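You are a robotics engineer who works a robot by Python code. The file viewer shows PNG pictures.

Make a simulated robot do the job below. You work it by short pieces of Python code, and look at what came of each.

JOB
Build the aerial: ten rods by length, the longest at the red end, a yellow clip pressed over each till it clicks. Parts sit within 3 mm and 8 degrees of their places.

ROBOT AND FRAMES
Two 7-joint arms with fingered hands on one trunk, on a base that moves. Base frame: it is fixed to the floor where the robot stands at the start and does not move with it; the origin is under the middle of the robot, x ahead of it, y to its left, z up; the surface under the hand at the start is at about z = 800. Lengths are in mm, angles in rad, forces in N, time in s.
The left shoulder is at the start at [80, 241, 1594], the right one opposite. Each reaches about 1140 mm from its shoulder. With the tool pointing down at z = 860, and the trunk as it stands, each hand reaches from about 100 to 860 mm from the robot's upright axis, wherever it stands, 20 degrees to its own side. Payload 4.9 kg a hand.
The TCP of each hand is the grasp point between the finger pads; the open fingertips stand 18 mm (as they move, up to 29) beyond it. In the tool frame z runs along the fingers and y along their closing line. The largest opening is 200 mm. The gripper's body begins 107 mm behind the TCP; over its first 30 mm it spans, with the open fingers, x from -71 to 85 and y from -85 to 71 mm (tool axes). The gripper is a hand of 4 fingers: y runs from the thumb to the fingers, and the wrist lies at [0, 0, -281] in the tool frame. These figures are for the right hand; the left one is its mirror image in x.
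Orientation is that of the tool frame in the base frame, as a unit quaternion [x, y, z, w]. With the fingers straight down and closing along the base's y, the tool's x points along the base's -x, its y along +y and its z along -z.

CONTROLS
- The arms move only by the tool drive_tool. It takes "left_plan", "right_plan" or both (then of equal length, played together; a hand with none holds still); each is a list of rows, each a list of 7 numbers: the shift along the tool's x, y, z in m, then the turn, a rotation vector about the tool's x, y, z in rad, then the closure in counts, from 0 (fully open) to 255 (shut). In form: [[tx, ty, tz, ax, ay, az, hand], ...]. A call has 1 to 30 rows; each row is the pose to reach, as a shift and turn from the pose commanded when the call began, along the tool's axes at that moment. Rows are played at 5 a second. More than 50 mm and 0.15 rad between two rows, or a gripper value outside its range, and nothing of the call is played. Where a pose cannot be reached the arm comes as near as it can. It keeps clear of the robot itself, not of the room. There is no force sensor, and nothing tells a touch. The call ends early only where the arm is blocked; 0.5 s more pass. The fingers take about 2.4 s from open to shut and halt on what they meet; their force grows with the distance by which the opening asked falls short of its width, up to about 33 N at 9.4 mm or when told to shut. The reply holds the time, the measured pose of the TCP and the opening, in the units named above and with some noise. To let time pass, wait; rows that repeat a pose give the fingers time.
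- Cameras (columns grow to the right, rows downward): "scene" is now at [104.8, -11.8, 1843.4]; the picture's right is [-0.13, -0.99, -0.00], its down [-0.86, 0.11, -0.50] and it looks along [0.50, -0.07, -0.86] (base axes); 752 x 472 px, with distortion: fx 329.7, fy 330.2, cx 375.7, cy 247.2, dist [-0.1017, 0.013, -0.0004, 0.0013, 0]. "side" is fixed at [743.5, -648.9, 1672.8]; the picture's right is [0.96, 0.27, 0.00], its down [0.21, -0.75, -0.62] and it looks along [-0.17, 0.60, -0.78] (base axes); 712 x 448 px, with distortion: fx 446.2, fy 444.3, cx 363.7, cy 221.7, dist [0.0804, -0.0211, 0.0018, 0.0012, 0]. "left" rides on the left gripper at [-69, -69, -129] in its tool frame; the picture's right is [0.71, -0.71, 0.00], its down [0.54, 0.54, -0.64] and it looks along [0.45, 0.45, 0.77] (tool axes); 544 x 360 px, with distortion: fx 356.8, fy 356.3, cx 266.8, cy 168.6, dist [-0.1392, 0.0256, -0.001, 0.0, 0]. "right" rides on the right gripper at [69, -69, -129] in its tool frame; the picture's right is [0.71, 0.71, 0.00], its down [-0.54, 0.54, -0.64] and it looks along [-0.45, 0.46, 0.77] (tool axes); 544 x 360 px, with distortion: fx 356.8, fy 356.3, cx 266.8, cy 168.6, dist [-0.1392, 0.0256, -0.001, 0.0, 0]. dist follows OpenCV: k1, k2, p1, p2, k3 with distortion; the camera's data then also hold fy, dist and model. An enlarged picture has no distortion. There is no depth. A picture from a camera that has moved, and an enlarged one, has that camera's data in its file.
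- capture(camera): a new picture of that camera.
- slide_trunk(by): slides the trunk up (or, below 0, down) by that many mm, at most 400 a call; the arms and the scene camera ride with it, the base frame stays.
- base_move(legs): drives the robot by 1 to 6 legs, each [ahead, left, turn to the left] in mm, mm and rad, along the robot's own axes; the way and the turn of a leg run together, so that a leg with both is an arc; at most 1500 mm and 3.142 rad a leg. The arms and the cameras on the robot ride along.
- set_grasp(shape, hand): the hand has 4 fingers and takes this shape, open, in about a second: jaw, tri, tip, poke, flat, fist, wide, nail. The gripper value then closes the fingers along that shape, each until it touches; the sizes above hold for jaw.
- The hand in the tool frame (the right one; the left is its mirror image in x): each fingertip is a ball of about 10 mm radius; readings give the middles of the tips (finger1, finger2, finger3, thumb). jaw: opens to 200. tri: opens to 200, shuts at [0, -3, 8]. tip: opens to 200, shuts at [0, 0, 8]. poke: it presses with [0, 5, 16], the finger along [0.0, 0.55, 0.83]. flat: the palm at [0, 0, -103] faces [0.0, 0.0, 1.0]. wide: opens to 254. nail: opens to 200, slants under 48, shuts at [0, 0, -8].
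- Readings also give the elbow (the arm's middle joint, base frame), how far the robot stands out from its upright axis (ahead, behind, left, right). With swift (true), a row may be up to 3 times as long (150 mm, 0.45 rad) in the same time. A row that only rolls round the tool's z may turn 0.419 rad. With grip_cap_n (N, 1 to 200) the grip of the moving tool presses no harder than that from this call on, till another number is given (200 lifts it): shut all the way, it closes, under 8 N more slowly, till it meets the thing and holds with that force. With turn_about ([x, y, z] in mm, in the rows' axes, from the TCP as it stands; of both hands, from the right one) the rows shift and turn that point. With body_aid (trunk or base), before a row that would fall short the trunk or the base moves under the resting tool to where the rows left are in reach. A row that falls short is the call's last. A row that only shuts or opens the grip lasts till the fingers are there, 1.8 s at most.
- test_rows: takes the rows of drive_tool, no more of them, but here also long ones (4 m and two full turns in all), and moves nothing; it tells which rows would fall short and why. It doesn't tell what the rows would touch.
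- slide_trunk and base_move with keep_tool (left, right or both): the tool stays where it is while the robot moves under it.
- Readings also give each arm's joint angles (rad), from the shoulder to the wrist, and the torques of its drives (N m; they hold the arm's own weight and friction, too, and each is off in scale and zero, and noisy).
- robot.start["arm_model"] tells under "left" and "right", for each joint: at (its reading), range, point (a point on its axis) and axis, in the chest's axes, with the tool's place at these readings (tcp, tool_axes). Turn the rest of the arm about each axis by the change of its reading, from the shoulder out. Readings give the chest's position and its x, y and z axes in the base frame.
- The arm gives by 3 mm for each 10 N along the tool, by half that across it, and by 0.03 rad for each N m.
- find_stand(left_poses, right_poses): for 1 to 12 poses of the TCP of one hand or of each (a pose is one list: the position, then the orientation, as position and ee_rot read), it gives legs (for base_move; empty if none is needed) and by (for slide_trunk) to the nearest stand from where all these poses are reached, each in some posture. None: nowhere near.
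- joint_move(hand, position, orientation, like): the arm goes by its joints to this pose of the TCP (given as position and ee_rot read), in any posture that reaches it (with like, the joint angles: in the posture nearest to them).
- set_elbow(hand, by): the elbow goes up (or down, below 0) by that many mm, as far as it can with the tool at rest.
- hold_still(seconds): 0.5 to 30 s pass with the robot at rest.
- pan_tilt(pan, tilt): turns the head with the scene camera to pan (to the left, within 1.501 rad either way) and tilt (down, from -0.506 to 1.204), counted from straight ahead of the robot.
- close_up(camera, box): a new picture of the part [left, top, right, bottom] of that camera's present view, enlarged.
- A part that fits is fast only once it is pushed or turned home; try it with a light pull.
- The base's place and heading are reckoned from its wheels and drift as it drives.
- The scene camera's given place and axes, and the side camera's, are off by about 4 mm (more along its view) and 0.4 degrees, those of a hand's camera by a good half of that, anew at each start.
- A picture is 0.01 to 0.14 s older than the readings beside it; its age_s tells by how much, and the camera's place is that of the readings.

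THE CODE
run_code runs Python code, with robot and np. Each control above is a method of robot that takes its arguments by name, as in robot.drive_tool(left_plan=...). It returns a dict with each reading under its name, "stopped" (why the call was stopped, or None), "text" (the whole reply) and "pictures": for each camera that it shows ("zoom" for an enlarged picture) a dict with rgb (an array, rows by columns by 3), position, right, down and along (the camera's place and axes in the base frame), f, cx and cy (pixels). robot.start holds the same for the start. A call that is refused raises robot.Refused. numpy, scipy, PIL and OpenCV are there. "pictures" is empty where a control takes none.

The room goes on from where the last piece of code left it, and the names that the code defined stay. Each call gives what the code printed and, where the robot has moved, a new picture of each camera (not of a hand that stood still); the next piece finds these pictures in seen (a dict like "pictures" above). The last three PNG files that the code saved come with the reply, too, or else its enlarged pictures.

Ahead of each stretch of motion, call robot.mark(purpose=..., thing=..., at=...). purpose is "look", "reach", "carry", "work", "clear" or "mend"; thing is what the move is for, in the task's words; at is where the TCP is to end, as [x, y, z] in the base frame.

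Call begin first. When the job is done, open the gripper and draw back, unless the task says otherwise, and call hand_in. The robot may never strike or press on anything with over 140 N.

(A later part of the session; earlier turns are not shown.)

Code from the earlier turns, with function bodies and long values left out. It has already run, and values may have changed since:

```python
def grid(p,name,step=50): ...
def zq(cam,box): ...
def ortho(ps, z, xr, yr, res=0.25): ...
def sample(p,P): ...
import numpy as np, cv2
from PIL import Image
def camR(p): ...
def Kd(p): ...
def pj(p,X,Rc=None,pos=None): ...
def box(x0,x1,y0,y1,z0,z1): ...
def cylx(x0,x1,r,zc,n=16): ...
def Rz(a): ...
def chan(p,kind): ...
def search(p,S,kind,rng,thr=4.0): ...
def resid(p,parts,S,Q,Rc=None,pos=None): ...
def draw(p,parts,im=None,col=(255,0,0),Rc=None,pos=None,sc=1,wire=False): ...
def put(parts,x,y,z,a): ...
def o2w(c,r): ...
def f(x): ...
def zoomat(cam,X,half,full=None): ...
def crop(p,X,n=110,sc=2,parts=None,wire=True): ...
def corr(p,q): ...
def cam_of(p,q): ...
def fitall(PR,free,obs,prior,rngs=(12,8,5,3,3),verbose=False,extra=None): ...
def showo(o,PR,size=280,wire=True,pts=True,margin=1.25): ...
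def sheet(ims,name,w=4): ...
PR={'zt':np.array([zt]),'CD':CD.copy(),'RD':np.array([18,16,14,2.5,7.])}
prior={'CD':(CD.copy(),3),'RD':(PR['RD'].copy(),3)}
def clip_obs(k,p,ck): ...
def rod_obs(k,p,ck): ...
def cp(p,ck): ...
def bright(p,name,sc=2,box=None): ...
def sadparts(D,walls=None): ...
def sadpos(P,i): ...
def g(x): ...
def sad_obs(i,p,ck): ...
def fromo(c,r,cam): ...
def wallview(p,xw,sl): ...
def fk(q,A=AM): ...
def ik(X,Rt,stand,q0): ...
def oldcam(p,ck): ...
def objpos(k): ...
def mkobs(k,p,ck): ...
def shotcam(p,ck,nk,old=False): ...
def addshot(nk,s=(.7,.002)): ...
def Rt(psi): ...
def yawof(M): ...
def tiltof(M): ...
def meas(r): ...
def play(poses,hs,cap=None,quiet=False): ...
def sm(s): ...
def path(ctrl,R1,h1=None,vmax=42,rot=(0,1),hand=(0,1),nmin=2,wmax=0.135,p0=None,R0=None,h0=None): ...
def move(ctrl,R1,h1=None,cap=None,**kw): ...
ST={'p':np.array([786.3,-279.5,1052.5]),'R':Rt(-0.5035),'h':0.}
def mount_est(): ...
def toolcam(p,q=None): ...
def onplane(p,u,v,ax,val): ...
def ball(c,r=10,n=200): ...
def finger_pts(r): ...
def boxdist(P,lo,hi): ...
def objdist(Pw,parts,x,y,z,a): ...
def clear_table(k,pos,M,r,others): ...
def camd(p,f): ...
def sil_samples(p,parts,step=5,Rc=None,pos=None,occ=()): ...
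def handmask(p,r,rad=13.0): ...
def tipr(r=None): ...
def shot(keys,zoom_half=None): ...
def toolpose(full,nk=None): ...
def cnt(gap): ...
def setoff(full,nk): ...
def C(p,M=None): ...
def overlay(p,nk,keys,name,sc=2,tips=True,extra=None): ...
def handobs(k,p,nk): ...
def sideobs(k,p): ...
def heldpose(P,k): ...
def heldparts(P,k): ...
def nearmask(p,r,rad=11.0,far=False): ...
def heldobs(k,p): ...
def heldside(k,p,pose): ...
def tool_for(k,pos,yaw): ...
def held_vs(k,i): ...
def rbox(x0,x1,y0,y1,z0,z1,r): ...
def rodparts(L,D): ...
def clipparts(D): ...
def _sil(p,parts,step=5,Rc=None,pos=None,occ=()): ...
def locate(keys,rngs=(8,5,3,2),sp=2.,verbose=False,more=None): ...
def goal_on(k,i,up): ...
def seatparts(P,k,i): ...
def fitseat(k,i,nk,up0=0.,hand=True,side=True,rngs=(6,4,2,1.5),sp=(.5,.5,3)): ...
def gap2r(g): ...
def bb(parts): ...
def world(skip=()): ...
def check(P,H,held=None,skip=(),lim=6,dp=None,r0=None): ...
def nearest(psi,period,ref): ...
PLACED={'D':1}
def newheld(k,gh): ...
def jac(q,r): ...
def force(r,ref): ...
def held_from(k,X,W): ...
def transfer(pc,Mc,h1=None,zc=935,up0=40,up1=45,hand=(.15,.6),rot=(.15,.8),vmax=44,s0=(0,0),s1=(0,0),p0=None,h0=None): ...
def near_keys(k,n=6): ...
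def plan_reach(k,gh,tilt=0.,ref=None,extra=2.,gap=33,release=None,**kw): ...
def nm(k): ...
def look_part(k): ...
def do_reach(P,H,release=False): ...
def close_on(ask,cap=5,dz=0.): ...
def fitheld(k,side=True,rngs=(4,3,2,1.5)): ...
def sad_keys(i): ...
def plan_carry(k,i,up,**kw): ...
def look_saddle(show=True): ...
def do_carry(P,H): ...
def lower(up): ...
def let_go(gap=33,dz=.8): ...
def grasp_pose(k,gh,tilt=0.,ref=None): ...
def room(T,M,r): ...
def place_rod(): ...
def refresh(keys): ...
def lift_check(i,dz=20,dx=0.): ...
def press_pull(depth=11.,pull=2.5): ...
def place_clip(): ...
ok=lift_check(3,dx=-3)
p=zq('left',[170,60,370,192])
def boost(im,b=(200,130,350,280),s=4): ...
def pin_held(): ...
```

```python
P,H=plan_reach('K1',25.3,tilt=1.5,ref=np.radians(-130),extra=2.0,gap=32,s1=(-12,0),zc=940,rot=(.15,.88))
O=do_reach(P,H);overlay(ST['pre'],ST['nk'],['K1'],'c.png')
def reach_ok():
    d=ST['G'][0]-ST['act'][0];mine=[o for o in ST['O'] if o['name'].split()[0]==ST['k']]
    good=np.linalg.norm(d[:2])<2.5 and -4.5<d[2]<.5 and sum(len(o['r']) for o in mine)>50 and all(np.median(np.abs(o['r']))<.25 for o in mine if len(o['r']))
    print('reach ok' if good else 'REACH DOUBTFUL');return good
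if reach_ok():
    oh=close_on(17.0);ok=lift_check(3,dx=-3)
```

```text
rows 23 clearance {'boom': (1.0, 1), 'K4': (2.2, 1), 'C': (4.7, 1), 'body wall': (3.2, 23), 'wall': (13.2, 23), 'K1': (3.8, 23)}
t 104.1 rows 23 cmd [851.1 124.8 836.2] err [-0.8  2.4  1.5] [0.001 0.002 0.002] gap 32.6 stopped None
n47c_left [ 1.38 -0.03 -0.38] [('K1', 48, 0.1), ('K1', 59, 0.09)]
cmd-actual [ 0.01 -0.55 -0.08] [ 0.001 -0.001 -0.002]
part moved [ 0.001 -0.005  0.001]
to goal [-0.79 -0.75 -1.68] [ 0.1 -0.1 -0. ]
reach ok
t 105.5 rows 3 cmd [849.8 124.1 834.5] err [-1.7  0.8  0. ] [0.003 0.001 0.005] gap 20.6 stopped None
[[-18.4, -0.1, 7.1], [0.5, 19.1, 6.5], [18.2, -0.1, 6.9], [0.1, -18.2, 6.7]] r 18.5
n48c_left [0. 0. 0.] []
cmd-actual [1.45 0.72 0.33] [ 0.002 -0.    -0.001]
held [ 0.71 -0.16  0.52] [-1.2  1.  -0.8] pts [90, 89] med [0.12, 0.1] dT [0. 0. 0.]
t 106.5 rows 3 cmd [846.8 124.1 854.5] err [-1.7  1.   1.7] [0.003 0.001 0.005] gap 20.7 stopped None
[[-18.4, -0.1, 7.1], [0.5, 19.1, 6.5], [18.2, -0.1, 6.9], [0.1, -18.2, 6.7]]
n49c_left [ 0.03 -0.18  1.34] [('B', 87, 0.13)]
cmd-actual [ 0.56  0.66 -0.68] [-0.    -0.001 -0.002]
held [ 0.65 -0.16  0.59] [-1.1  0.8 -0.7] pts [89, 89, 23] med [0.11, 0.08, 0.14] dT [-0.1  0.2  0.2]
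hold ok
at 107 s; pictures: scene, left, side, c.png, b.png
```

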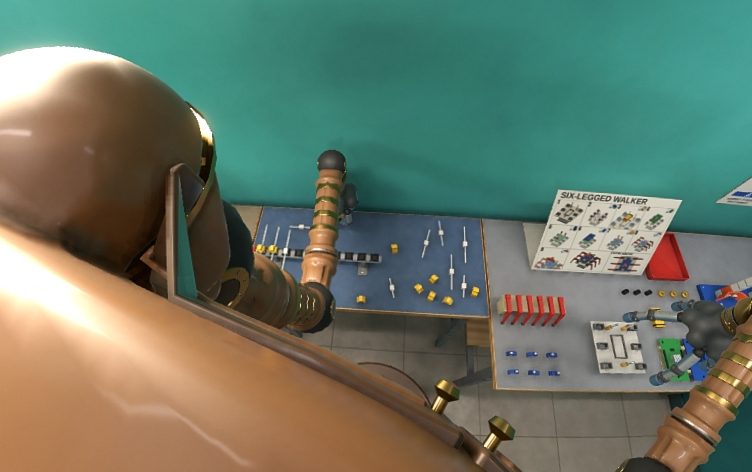

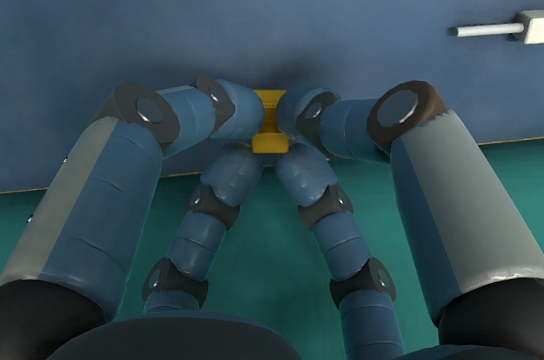

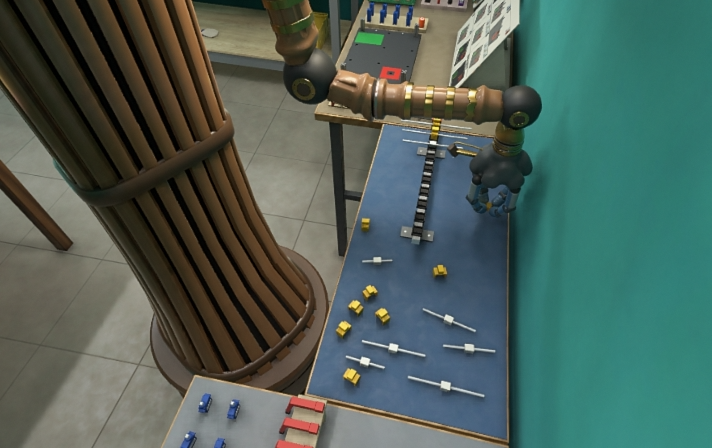

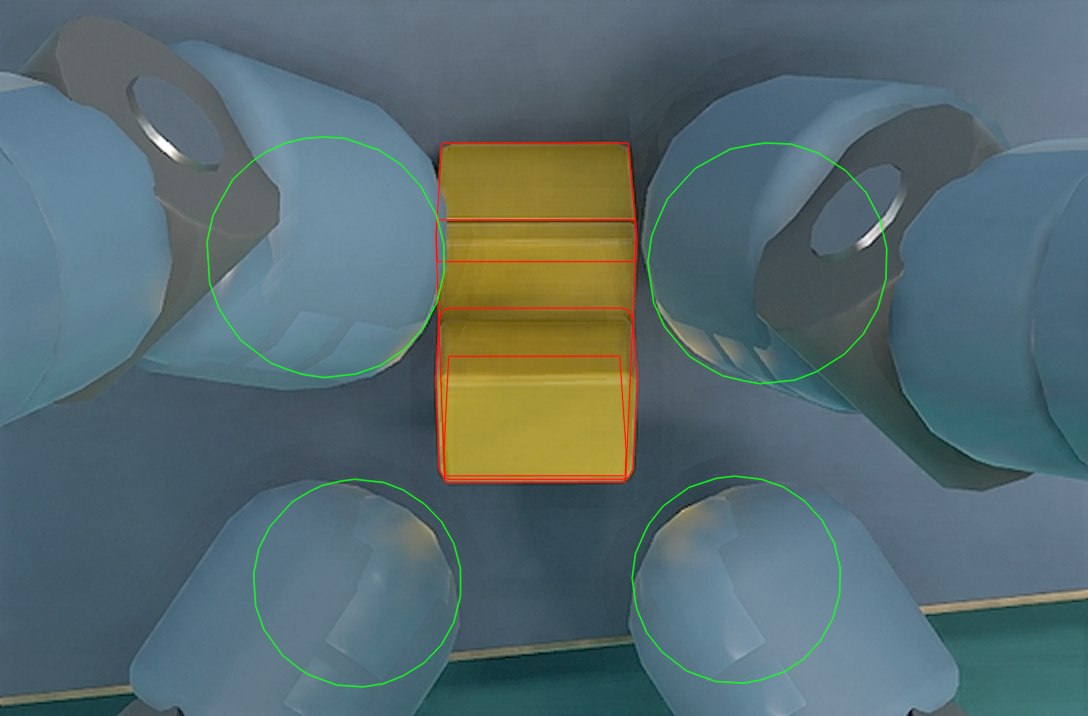

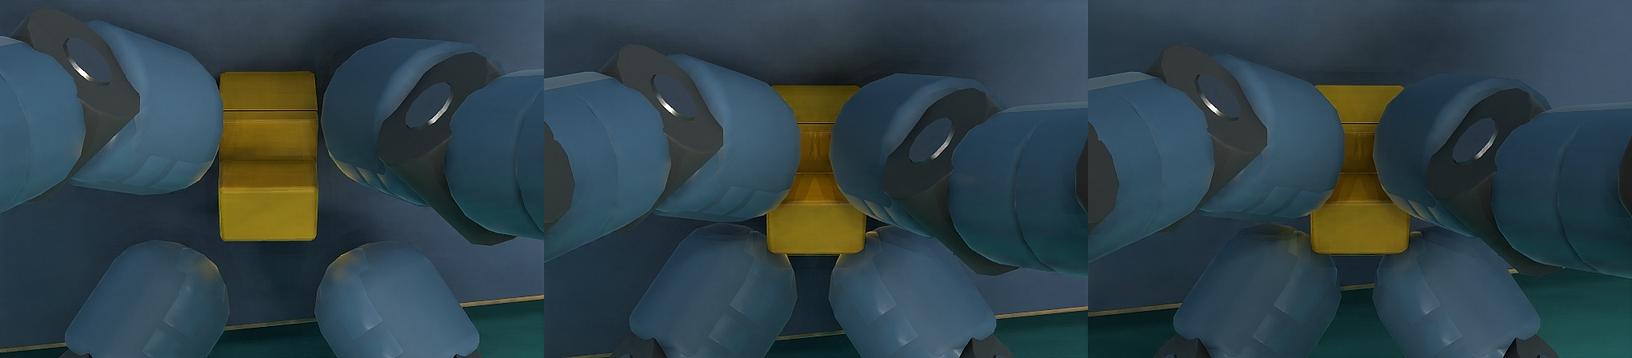

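```python
def carry_ok(d,w,up):
    good=abs(d[0])<2.5 and abs(d[1])<2.5 and abs(d[2]-up)<2 and np.abs(w).max()<4 and len(ST['O'][-1]['r'])>40
    print('carry ok' if good else 'CARRY DOUBTFUL');return good
pin_held();P,H=plan_carry('K1',3,9.0,rot=(.12,.85),s0=(-20,0),zc=945,up1=38)
d,w=do_carry(P,H)
if carry_ok(d,w,9): ok=place_clip()
```

```text
rows 22 clearance {'wall': (19.7, 1), 'body wall': (7.8, 1), 'held:boom': (5.7, 22)}
t 111.4 rows 22 cmd [678.6 278.2 908.2] err [-0.2  1.9  0.9] [ 0.004  0.002 -0.001] gap 20.2 stopped None
r 18.7
n50c_left [-0.97 -0.4  -0.21] [('S3', 26, 0.05), ('S4', 104, 0.06)]
cmd-actual [ 0.13  0.85 -0.73] [-0.003 -0.     0.004]
held [ 0.9  -0.04  0.54] [-1.3  0.9 -0.4] pts [92, 90, 38] med [0.13, 0.09, 0.16] dT [-0.1 -0.1 -0.1]
part vs saddle: along 0.31 across -0.54 up 8.78 rot [-0.2 -0.1  0.1]
carry ok
t 112.4 rows 3 cmd [678.2 277.9 900.1] err [-1.3  0.9  0.1] [ 0.006 -0.001 -0.   ] gap 19.7 stopped None
n51c_left [-0.1 -0.   0.3] [('S3', 23, 0.07), ('S4', 102, 0.06)]
cmd-actual [ 0.54  0.93 -1.49] [-0.003  0.003 -0.   ]
held [ 0.84 -0.07  0.54] [-1.1  1.  -0.6] pts [92, 91, 43] med [0.12, 0.09, 0.15] dT [-0.1  0.   0. ]
part vs saddle: along -0.19 across 0.34 up 1.36 rot [-0.1  0.2  0. ]
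t 113.6 rows 4 cmd [678.4 278.  888.4] err [-0.9  0.7 10.4] [ 0.004 -0.007 -0.   ] gap 22.9 stopped None
n52c_left [-1.16 -0.82  0.16] [('S3', 25, 0.02), ('S4', 99, 0.07)]
cmd-actual [ -0.26   0.96 -10.25] [-0.004  0.009  0.003]
seat K1 3 [-0.04  0.05 -0.53] [-0.1  0.5 -0. ] sd [0.27 0.34 0.64]
t 114.7 rows 3 cmd [678.4 278.  901.9] err [ 0.   2.  -0.2] [ 0.004 -0.001  0.002] gap 19.8 stopped None
n53c_left [-2.   -0.45  0.81] [('S3', 24, 0.12), ('S4', 102, 0.05)]
cmd-actual [0.36 0.63 0.2 ] [-0.005  0.003  0.002]
seat K1 3 [-0.01  0.01 -0.41] [-0.3  0.8 -0.4] sd [0.27 0.34 0.64]
PRESS F [  1.7   1.6 -20.3] seat -0.53 tool 31.3 | PULL F [-0.9  1.7  5.8] seat -0.41 tool 34.3 lag 0.93
NOT SURE
at 115 s; pictures: scene, left, side, a.png, b.png
```

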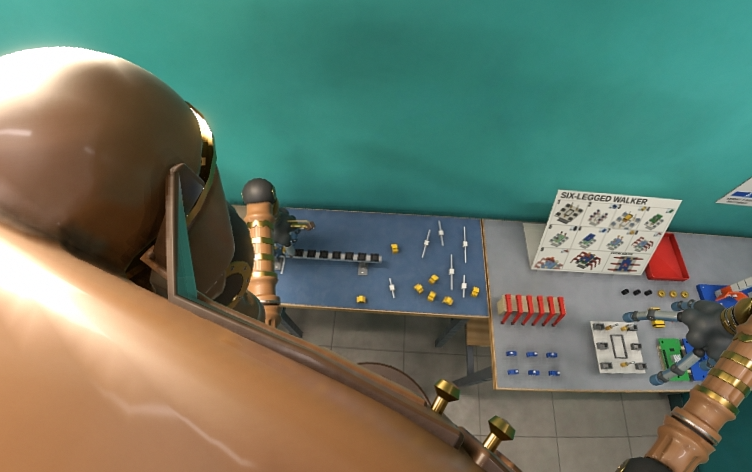

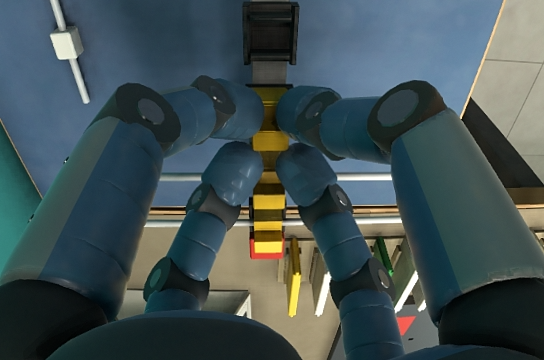

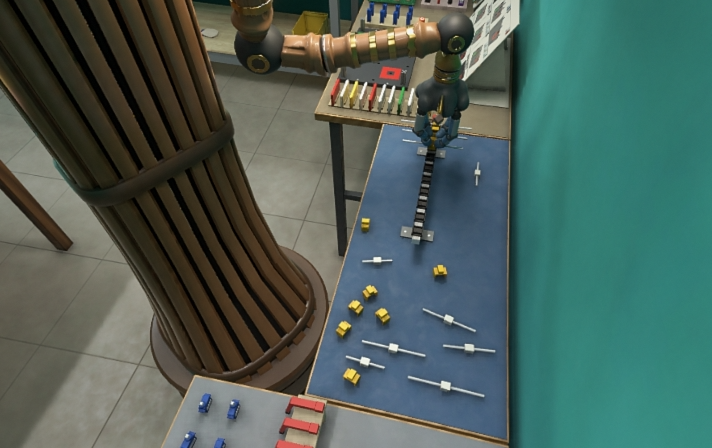

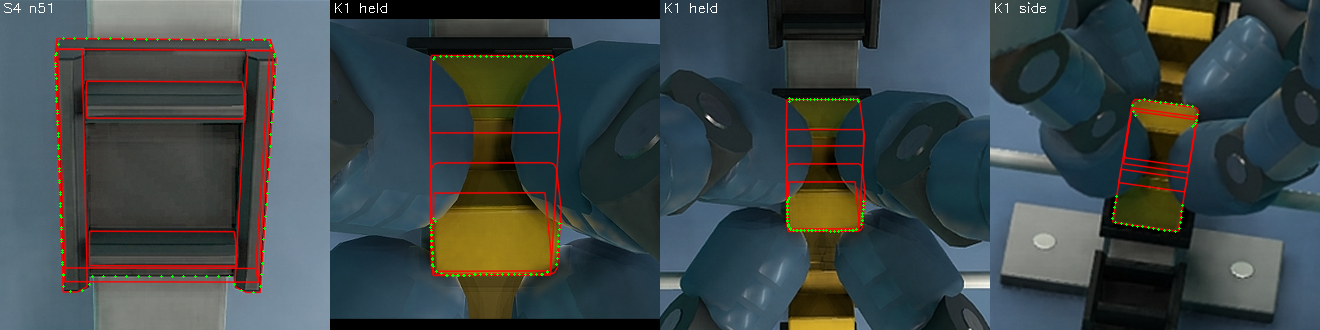

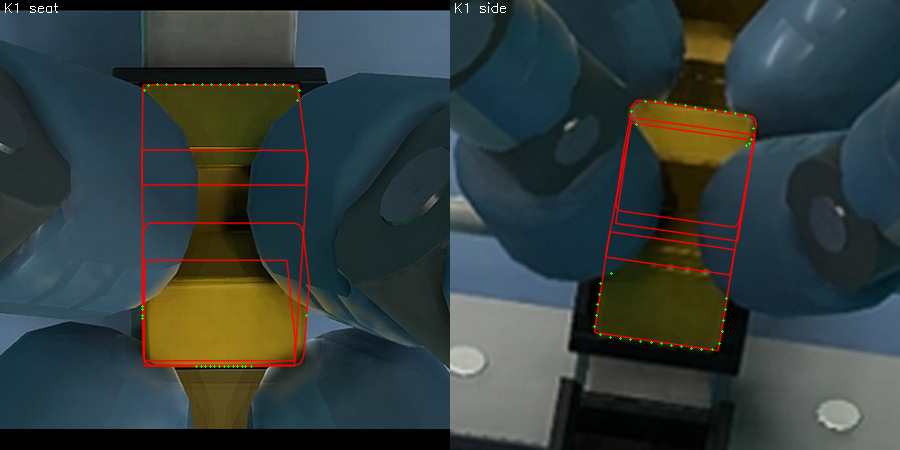

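```python
PLACED['K1']=3
def press_pull(depth=11.5,pull=2.6):
    k,i=ST['held'],ST['i'];ref=[ST['ref']];c,a=sadpos(PR,i);pc=ST['home'];Mk=ST['R']
    robot.mark(purpose='work',thing='yellow clip',at=list(map(float,pc)))
    r=play([(pc+[0,0,-z*depth],Mk) for z in (.3,.65,1,1)],[ST['h']]*4);F1=force(r,ref)
    locate(sad_keys(i));fitseat(k,i,ST['nk'],sp=(.3,.5,3));s1=PR['seat'].copy();z1=ST['act'][0][2]-c[2]
    r=play([(pc+[0,0,z],Mk) for z in (-4,0,pull)],[ST['h']]*3);F2=force(r,ref)
    locate(sad_keys(i));os_=fitseat(k,i,ST['nk'],sp=(.3,.5,3));s2=PR['seat'].copy();z2=ST['act'][0][2]-c[2]
    lag=ST['dp'][2]-ST['dpfree'][2]
    print('PRESS F',F1.round(1),'seat %.2f tool %.1f'%(s1[2],z1),'| PULL F',F2.round(1),'seat %.2f tool %.1f lag %.2f'%(s2[2],z2,lag))
    sheet([showo(o,PR,450,margin=m) for o,m in zip(os_,(1.6,1.8))],'b.png',2)
    ok=s2[2]<.1 and s2[2]-s1[2]<.6 and F2[2]>2
    if ok: PLACED[k]=i
    print('CLICKED' if ok else 'NOT SURE');return ok
P,H=plan_reach('Q',10.3,extra=2.5,release=-2.0,zc=940)
O=do_reach(P,H,release=True);overlay(ST['pre'],ST['nk'],['Q'],'c.png')
if reach_ok():
    oh=close_on(18.5);ok=lift_check(4)
```

```text
rows 26 clearance {'C': (4.4, 1), 'K1': (-4.5, 1), 'K4': (5.5, 2), 'Q': (4.6, 26)}
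t 121.0 rows 24 cmd [ 815.6 -324.6  821.7] err [0.4 2.3 0.2] [ 0.002 -0.001 -0.001] gap 32.1 stopped None
n54c_left [ 0.18 -0.16  0.63] [('Q', 41, 0.06), ('G', 36, 0.03), ('I', 23, 0.19), ('F', 80, 0.2), ('K7', 0, -1), ('Q', 52, 0.09)]
cmd-actual [ 1.17 -1.33  1.15] [-0.002  0.001  0.001]
part moved [ 0.02  -0.034  0.003]
to goal [ 0.39 -1.57 -0.95] [-0.1  0.   0.2]
reach ok
t 122.5 rows 3 cmd [ 816.  -326.7  820.7] err [ 1.4  1.8 -0.3] [0.003 0.001 0.003] gap 19.9 stopped None
[[-18.9, -0.1, 6.8], [0.6, 18.5, 8.3], [18.0, -0.6, 7.7], [0.7, -18.4, 7.7]] r 18.5
n55c_left [ 0.5  -0.9   0.05] [('G', 36, 0.07), ('I', 22, 0.19), ('F', 79, 0.17), ('K7', 0, -1)]
cmd-actual [ 0.67 -0.58  0.82] [-0.006  0.002 -0.003]
held [ 0.24 -0.18 -0.16] [-0.3  0.6 -2.3] pts [38, 36] med [0.14, 0.1] dT [0. 0. 0.]
t 123.6 rows 3 cmd [ 816.  -326.7  840.7] err [ 1.   1.1 -1.4] [0.003 0.001 0.003] gap 20.8 stopped None
[[-18.9, -0.1, 6.8], [1.1, 18.4, 6.9], [19.0, -0.2, 7.2], [-0.3, -18.3, 6.4]]
n56c_left [ 0.77  1.81 -0.02] [('G', 31, 0.02), ('I', 23, 0.18), ('F', 78, 0.16), ('J', 76, 0.05), ('K7', 0, -1)]
cmd-actual [ 0.73 -0.64  1.12] [-0.005  0.001 -0.003]
held [ 0.22 -0.08 -0.15] [-0.3  0.5 -2.3] pts [39, 31, 14] med [0.14, 0.18, 0.36] dT [-0.  -0.1 -0. ]
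hold ok
at 124 s; pictures: scene, left, side, c.png, b.png
```

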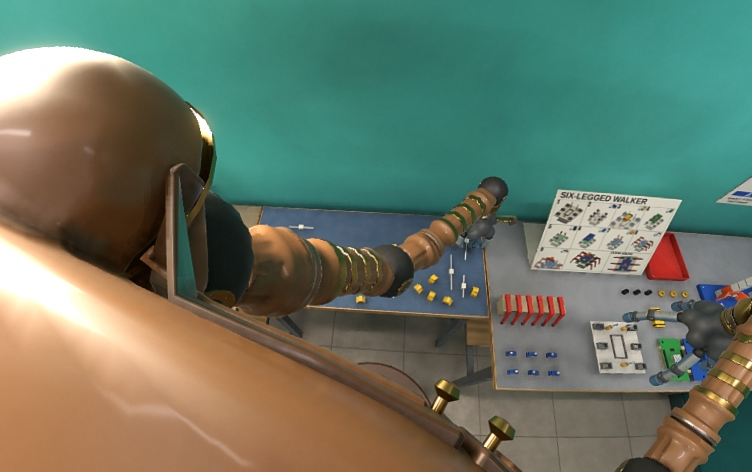

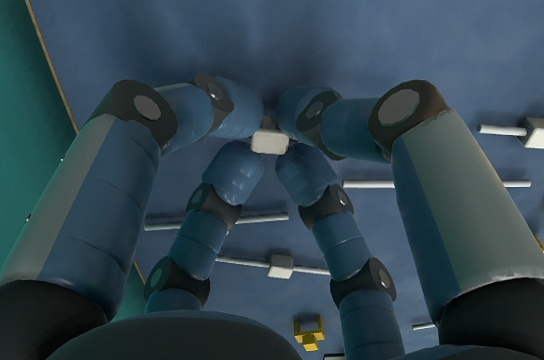

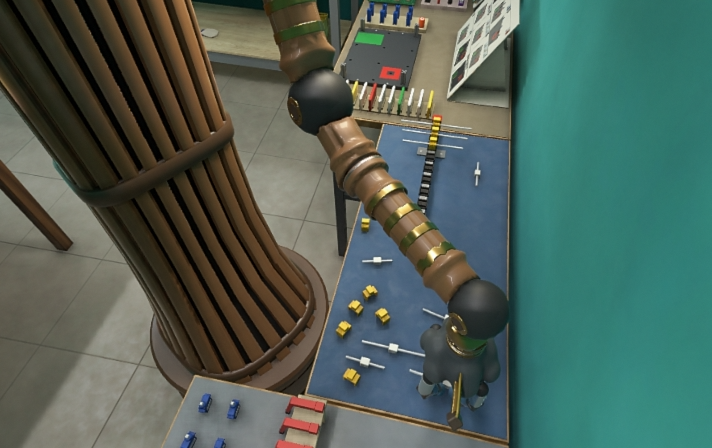

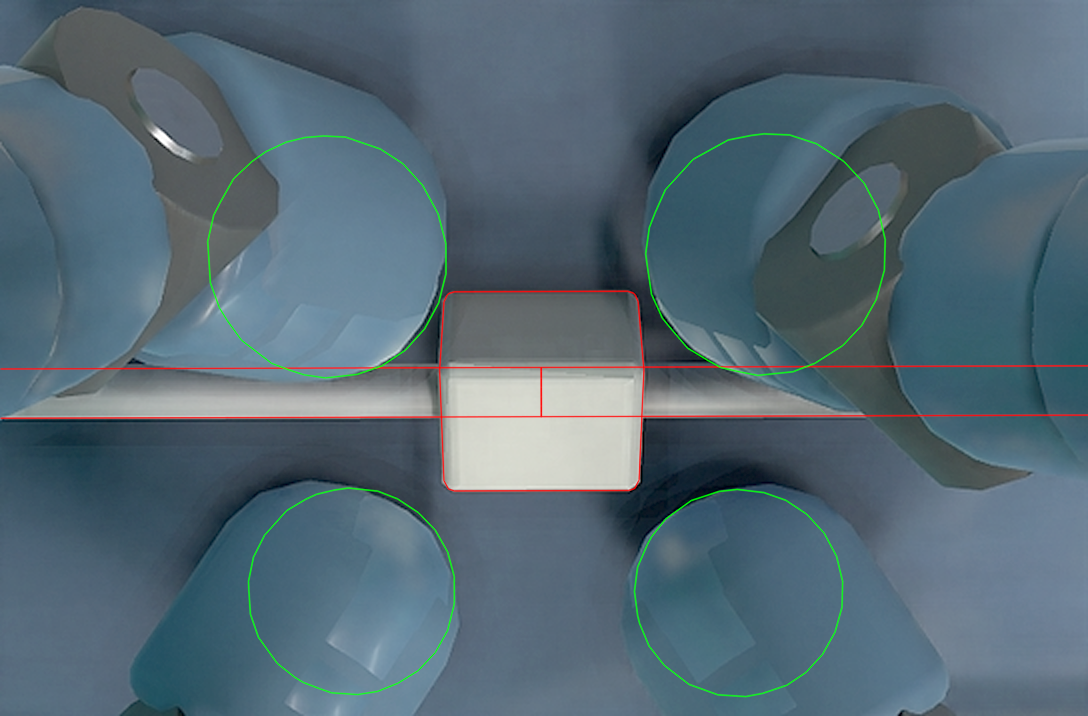

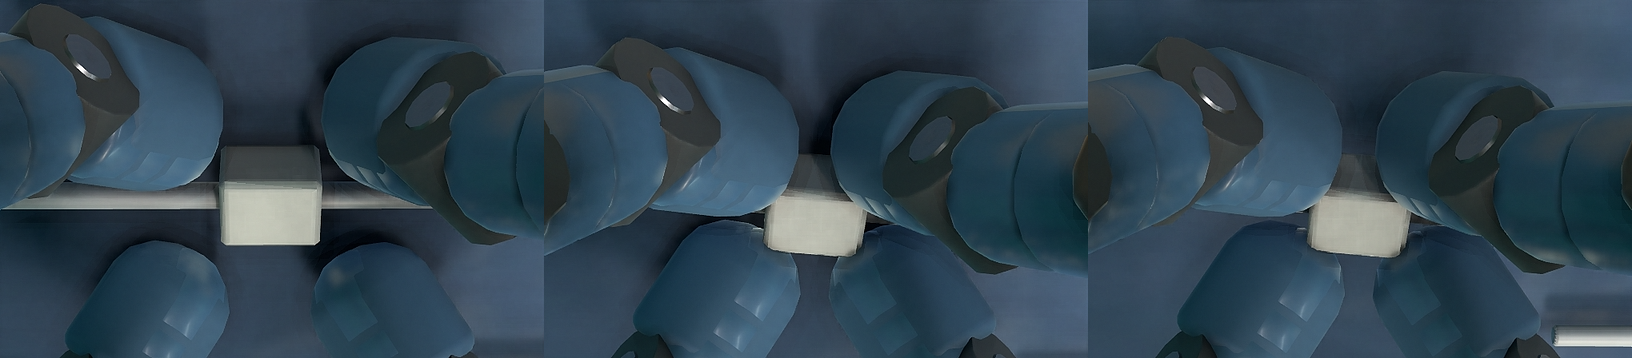

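```python
pin_held();prior['H'][1][5]=.06
P,H=plan_carry('Q',4,8.0,rot=(.15,.85),zc=940)
d,w=do_carry(P,H);carry_ok(d,w,8)
```

```text
rows 22 clearance {'K1': (3.5, 22), 'boom': (5.0, 22), 'held:boom': (4.7, 22)}
t 128.5 rows 22 cmd [680.8 237.1 893. ] err [-0.9  0.2  0.5] [0.005 0.003 0.001] gap 21.0 stopped None
r 18.2
n57c_left [-0.57 -0.45  0.12] [('S4', 11, 0.07), ('S5', 102, 0.06)]
cmd-actual [ 0.53  0.79 -0.76] [-0.002 -0.002  0.001]
held [ 0.23 -0.04 -0.13] [-0.3  0.7 -4.1] pts [37, 35, 53] med [0.08, 0.11, 0.14] dT [-0.   0.1  0.2]
part vs saddle: along 0.18 across -0.13 up 7.89 rot [ 0.1  0.3 -1.8]
carry ok
at 129 s; pictures: scene, left, side, a.png
```

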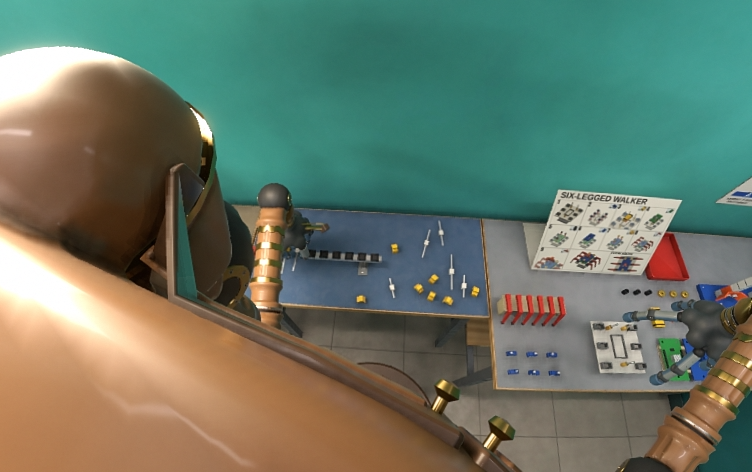

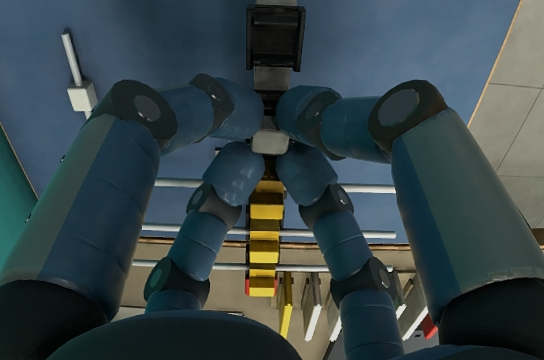

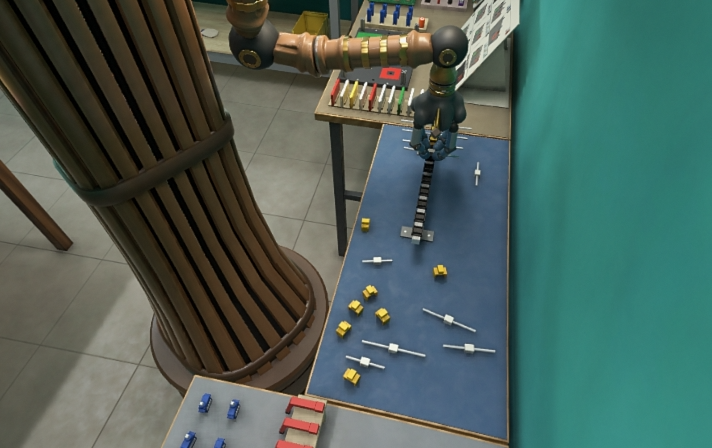

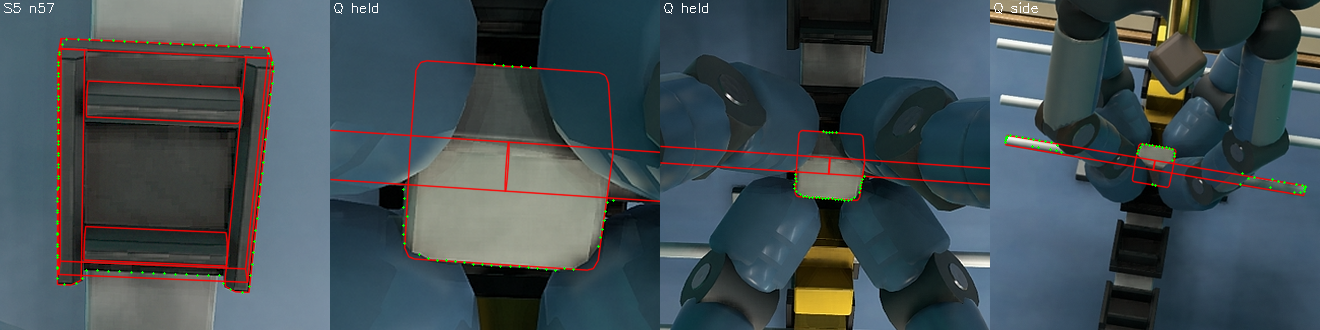

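```python
pin_held();s=place_rod()
```

```text
t 129.6 rows 3 cmd [680.6 237.  887.1] err [-0.4  0.6  1. ] [ 0.001 -0.001  0.001] gap 21.8 stopped None
n58c_left [-1.3   0.26  0.1 ] [('S4', 7, 0.07), ('S5', 98, 0.05)]
cmd-actual [ 0.63  0.82 -1.43] [ 0.001  0.003 -0.002]
held [ 0.23  0.15 -0.07] [-0.3  0.7 -4.4] pts [35, 34, 34] med [0.19, 0.18, 0.31] dT [0.2 0.2 0.2]
part vs saddle: along 0.10 across 0.04 up 2.73 rot [-0.2 -0.2 -0.2]
t 131.1 rows 2 cmd [680.6 237.  887.9] err [-0.5  1.   0.2] [ 0.001 -0.001  0.001] gap 32.7 stopped None
n59c_left [-1.36  0.27  0.16] [('S4', 26, 0.04), ('S5', 97, 0.05)]
cmd-actual [ 0.72  0.41 -0.63] [ 0.001  0.003 -0.001]
seat Q 4 [-0.08 -0.06 -0.08] [1.5 0.2 0.6] sd [0.41 0.23 0.53]
at 131 s; pictures: scene, left, side, a.png, b.png
```

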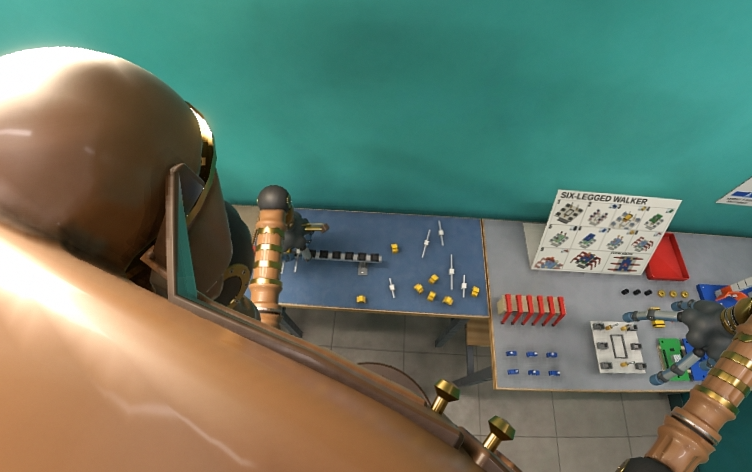

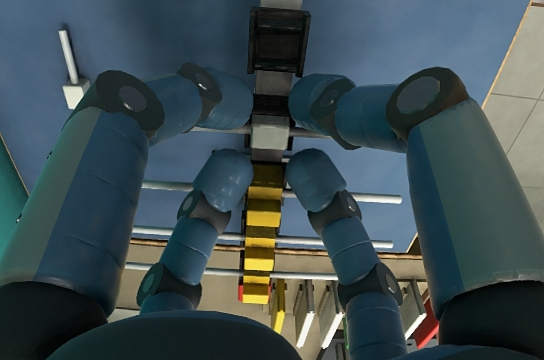

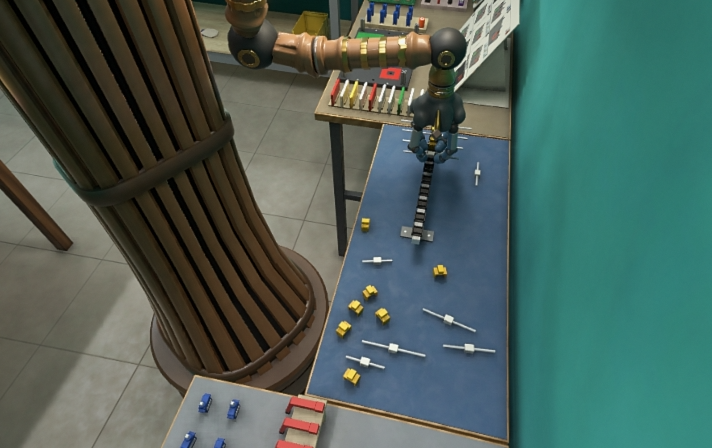

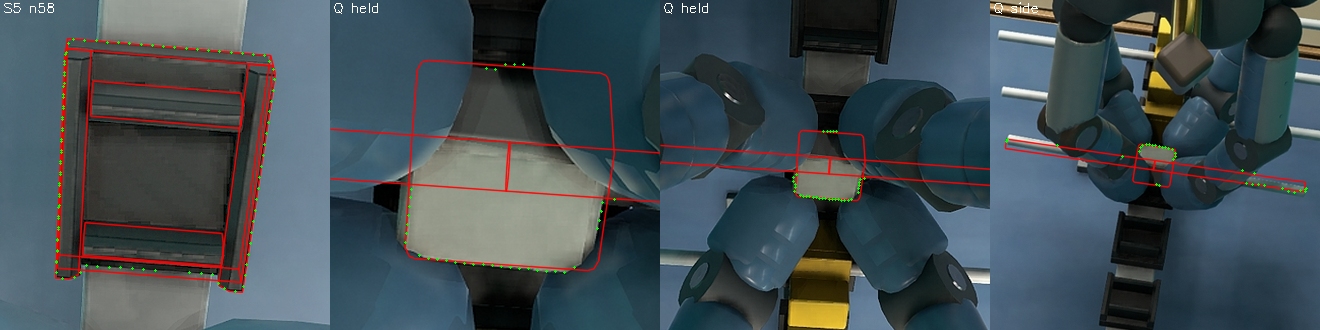

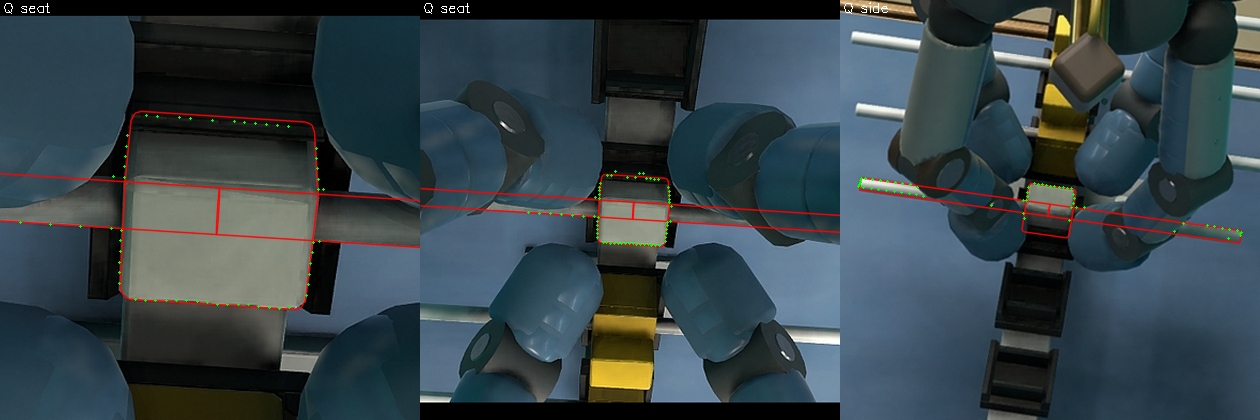

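```python
def safe(res,k,lim=1.5):
    bad={a:b for a,b in res.items() if b[1]>3 and b[0]<lim}
    if bad: raise RuntimeError('tight: %s'%bad)
_check=check
def check(*a,**kw):
    res=_check(*a,**kw);safe(res,None);return res
P,H=plan_reach('K3',25.2,ref=np.radians(-110),extra=2.0,gap=32,zc=935,rot=(.15,.88))
O=do_reach(P,H);overlay(ST['pre'],ST['nk'],['K3'],'c.png',sc=1)
if reach_ok():
    oh=close_on(17.0);ok=lift_check(4)
```

```text
rows 18 clearance {'boom': (2.3, 1), 'K1': (1.1, 1), 'Q': (4.7, 1), 'K3': (4.1, 18)}
t 135.1 rows 18 cmd [764.9 -76.3 836.1] err [-0.3  1.8  0.2] [ 0.004 -0.002 -0.001] gap 33.4 stopped None
n60c_left [0.19 0.37 0.81] [('K3', 41, 0.04), ('F', 51, 0.1), ('K3', 53, 0.05)]
cmd-actual [ 1.42 -0.01  0.49] [-0.003 -0.001  0.002]
part moved [-0.021  0.004  0.002]
to goal [ 0.6  -0.2  -1.11] [-0.1 -0.1  0.2]
reach ok
t 136.8 rows 3 cmd [765.1 -76.7 835. ] err [-0.1  1.5  1.7] [0.007 0.001 0.005] gap 20.3 stopped None
[[-18.3, 0.2, 7.3], [0.2, 17.3, 7.5], [18.8, 0.0, 7.4], [0.2, -18.6, 7.1]] r 18.3
n61c_left [0.9  0.28 0.9 ] [('F', 65, 0.08)]
cmd-actual [ 0.09 -0.06 -0.03] [-0.005 -0.001 -0.002]
held [ 0.39 -0.33 -0.26] [-0.1  1.8 -2.9] pts [91, 85] med [0.05, 0.07] dT [0. 0. 0.]
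t 137.6 rows 3 cmd [765.1 -76.7 855. ] err [0.7 1.3 0.5] [ 0.006 -0.001  0.005] gap 19.3 stopped None
[[-18.3, 0.2, 7.3], [0.2, 17.3, 7.5], [18.8, 0.0, 7.4], [0.0, -18.6, 8.3]]
n62c_left [0.34 0.31 0.62] [('F', 65, 0.07)]
cmd-actual [ 0.62 -0.53 -0.44] [-0.005  0.001 -0.002]
held [ 0.39 -0.44 -0.3 ] [-0.2  1.7 -2.8] pts [90, 86, 29] med [0.05, 0.06, 0.16] dT [-0.2 -0.2 -0.2]
hold ok
at 138 s; pictures: scene, left, side, c.png, b.png
```

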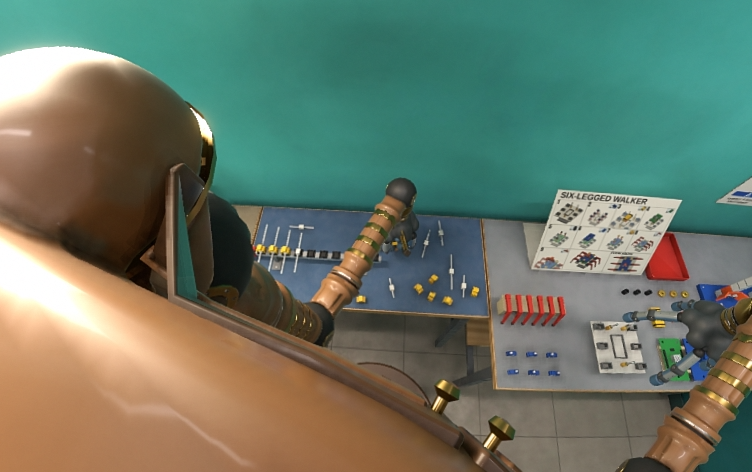

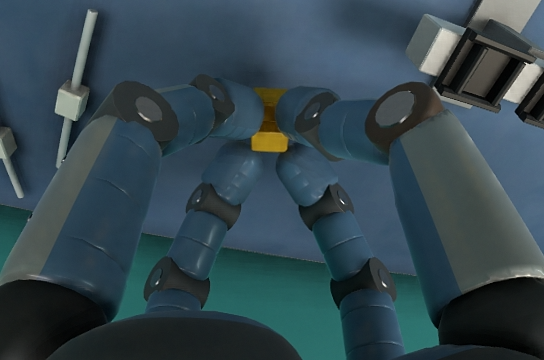

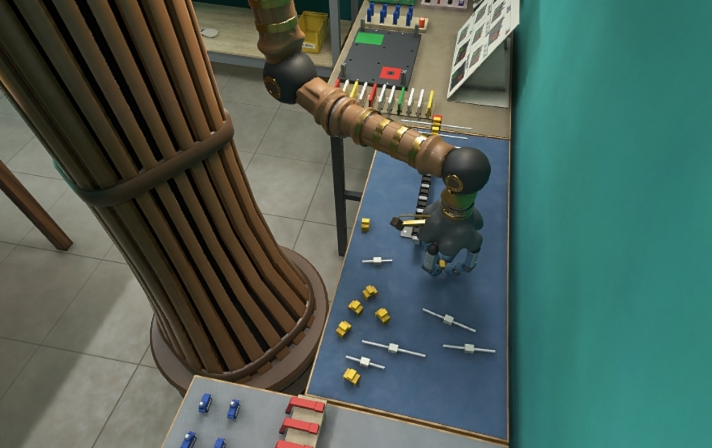

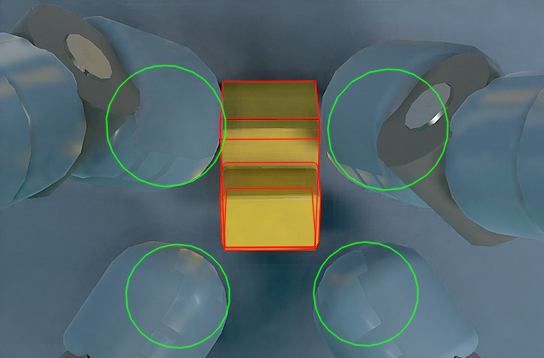

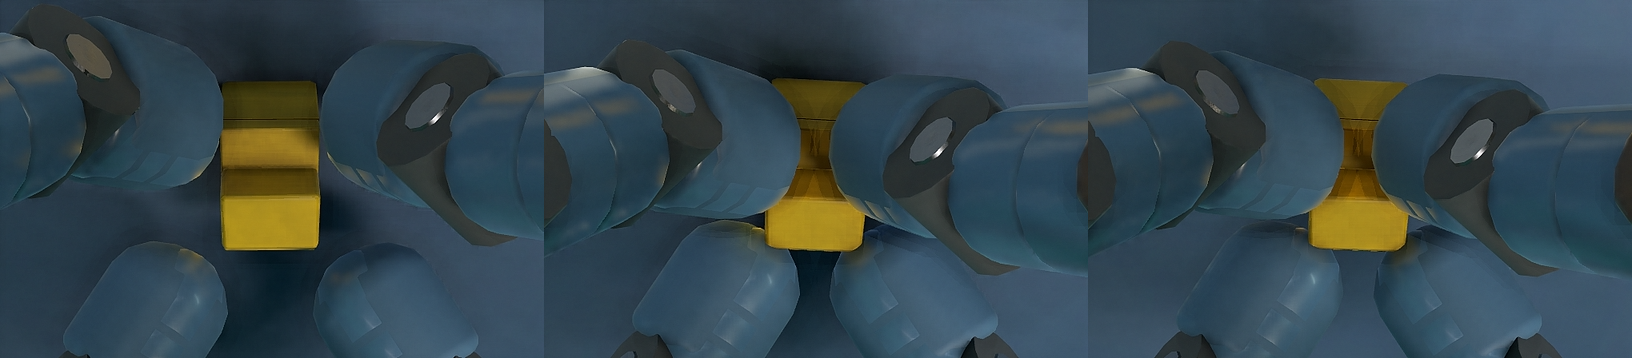

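```python
pin_held();P,H=plan_carry('K3',4,9.0,rot=(.12,.85),zc=945,up1=38)
d,w=do_carry(P,H)
if carry_ok(d,w,9): ok=place_clip()
```

```text
rows 18 clearance {'held:boom': (5.7, 18)}
t 141.6 rows 18 cmd [680.8 236.4 909. ] err [-0.7  2.3  1.1] [0.006 0.002 0.002] gap 19.3 stopped None
r 17.8
n63c_left [-1.83 -0.07 -0.32] [('S4', 32, 0.04), ('S5', 105, 0.05)]
cmd-actual [ 1.36 -0.02 -1.09] [-0.005 -0.    -0.001]
held [ 0.49 -0.5  -0.3 ] [-0.1  1.9 -3.2] pts [89, 82, 36] med [0.06, 0.05, 0.1] dT [ 0.1 -0.1 -0.1]
part vs saddle: along 1.13 across 0.63 up 9.19 rot [ 0.2 -0.1 -0.4]
carry ok
t 142.5 rows 3 cmd [681.4 235.4 900.4] err [-0.2  1.2  1.6] [0.002 0.001 0.004] gap 19.3 stopped None
n64c_left [-1.3  -1.29  0.33] [('S4', 21, 0.08), ('S5', 101, 0.04)]
cmd-actual [ 0.61  0.29 -1.92] [-0.001  0.002 -0.001]
held [ 0.51 -0.45 -0.33] [ 0.   1.8 -3.4] pts [89, 81, 43] med [0.07, 0.06, 0.17] dT [-0.1 -0.1 -0.1]
part vs saddle: along -0.43 across -0.69 up 1.40 rot [-0.   0.1 -0.1]
t 143.5 rows 4 cmd [681.  235.6 888.3] err [-0.2  1.4 12.6] [ 0.004 -0.004  0.002] gap 21.1 stopped None
n65c_left [ 0.54 -0.34 -0.38] [('S4', 24, 0.01), ('S5', 97, 0.06)]
cmd-actual [  1.03   0.54 -10.84] [-0.003  0.009 -0.   ]
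seat K3 4 [-0.05  0.06 -0.42] [-0.5  0.3  0.1] sd [0.27 0.33 0.66]
t 144.6 rows 3 cmd [681.  235.6 902.4] err [0.6 0.7 0.1] [ 0.001 -0.001  0.004] gap 20.0 stopped None
n66c_left [-1.77  0.1  -0.47] [('S4', 24, 0.03), ('S5', 100, 0.05)]
cmd-actual [ 0.35  0.02 -0.34] [-0.002  0.005 -0.   ]
seat K3 4 [-0.04  0.03 -0.45] [-0.3  0.7 -0.2] sd [0.27 0.38 0.63]
PRESS F [  5.   -1.2 -23.9] seat -0.42 tool 31.8 | PULL F [0.9 0.3 7.8] seat -0.45 tool 35.4 lag 0.75
CLICKED
at 145 s; pictures: scene, left, side, a.png, b.png
```

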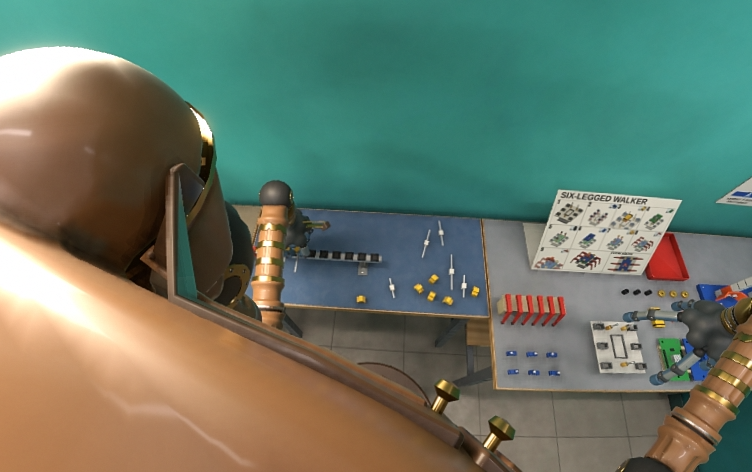

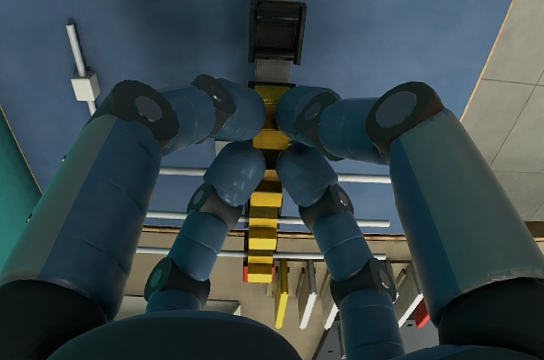

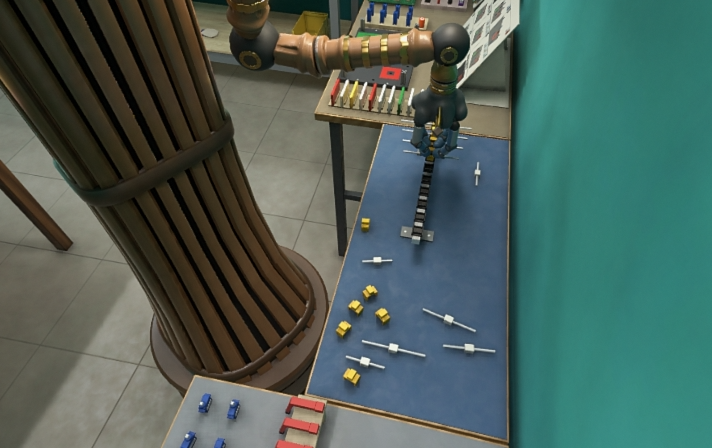

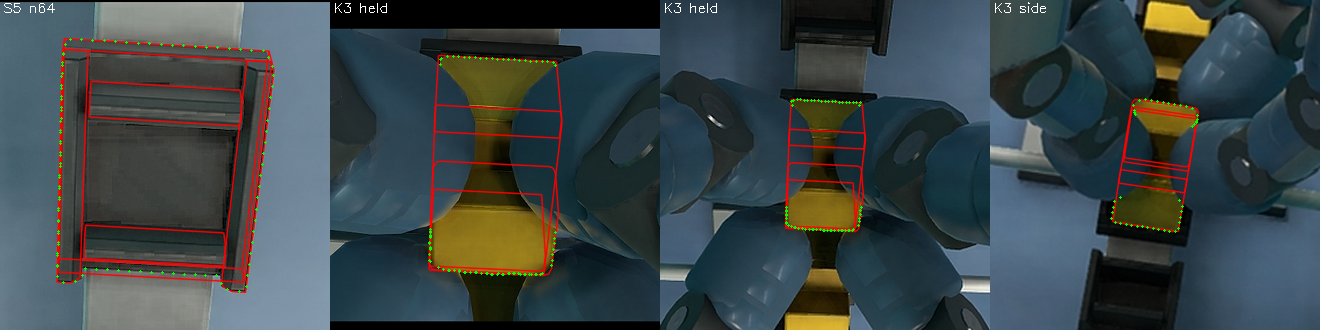

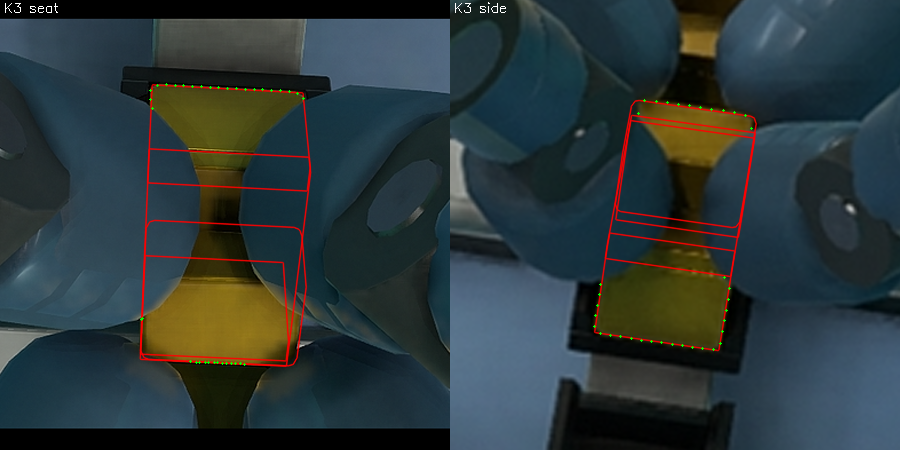

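```python
def grip_ok():
    k=ST['held'];g=ST['r']['left_finger_gap'];h=PR['H']
    lo,hi=(18.2,21.5) if k[0]=='K' else (19.7,22.8)
    good=lo<g<hi and -0.9<h[2]<1.3 and np.abs(h[:2]).max()<1.5 and abs(np.degrees(h[5]))<5.5 and 17.3<tipr()<19.8
    print('grip ok' if good else 'GRIP DOUBTFUL');return good
def fetch(k,i,ref=None,release=True,tilt=0.,kw1={},kw2={}):
    clip=k[0]=='K'
    a=dict(zc=935,rot=(.15,.88));a.update(kw1)
    P,H=plan_reach(k,25.2 if clip else 10.3,tilt=tilt,ref=ref,extra=2.0 if clip else 2.5,gap=32 if clip else 33,release=-2.0 if release else None,**a)
    O=do_reach(P,H,release=release)
    if not reach_ok(): overlay(ST['pre'],ST['nk'],[k],'c.png');return False
    oh=close_on(17.0 if clip else 18.5)
    Image.fromarray(np.hstack([ST['pre']['rgb'],ST['post']['rgb']])).save('c.png')
    if not grip_ok(): return False
    pin_held();prior['H'][1][5]=.06;up=9. if clip else 8.
    a=dict(rot=(.15,.85),zc=945 if clip else 935,up1=38);a.update(kw2)
    P,H=plan_carry(k,i,up,**a);d,w=do_carry(P,H);good=carry_ok(d,w,up);pin_held();return good
DP_T=np.array([.9,-.3,.2]);DP_B=np.array([.8,.4,-1.])
ok=fetch('I',5)
```

```text
rows 22 clearance {'Q': (5.1, 1), 'K3': (-4.9, 1), 'K1': (5.6, 2), 'I': (4.2, 22)}
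t 149.9 rows 20 cmd [ 703.6 -279.4  822.3] err [ 1.1  1.8 -0.4] [ 0.003 -0.003  0.002] gap 33.3 stopped None
n67c_left [ 0.73  0.87 -0.78] [('I', 46, 0.05), ('J', 97, 0.21), ('K7', 20, 0.02), ('K9', 0, -1), ('K8', 0, -1), ('K6', 8, 0.18), ('I', 56, 0.08)]
cmd-actual [ 1.16 -0.42  1.46] [-0.002  0.004 -0.001]
part moved [-0.018  0.016  0.001]
to goal [ 0.24 -0.1  -1.24] [-0.1  0.2  0.1]
reach ok
t 151.6 rows 3 cmd [ 703.9 -280.   821. ] err [1.1 2.2 0.6] [0.005 0.004 0.003] gap 19.2 stopped None
[[-19.4, -0.2, 6.7], [-0.2, 17.7, 7.3], [17.7, 0.1, 8.4], [0.6, -18.0, 7.3]] r 18.2
n68c_left [1.2  0.73 0.13] [('J', 115, 0.21), ('K7', 6, 0.16), ('K9', 0, -1), ('K8', 0, -1), ('K6', 6, 0.23)]
cmd-actual [ 1.1  -0.72  0.2 ] [-0.003 -0.001 -0.002]
held [ 0.33 -0.01 -1.08] [-0.1 -0.4  0.5] pts [35, 33] med [0.12, 0.13] dT [0. 0. 0.]
GRIP DOUBTFUL
at 152 s; pictures: scene, left, side, c.png
```

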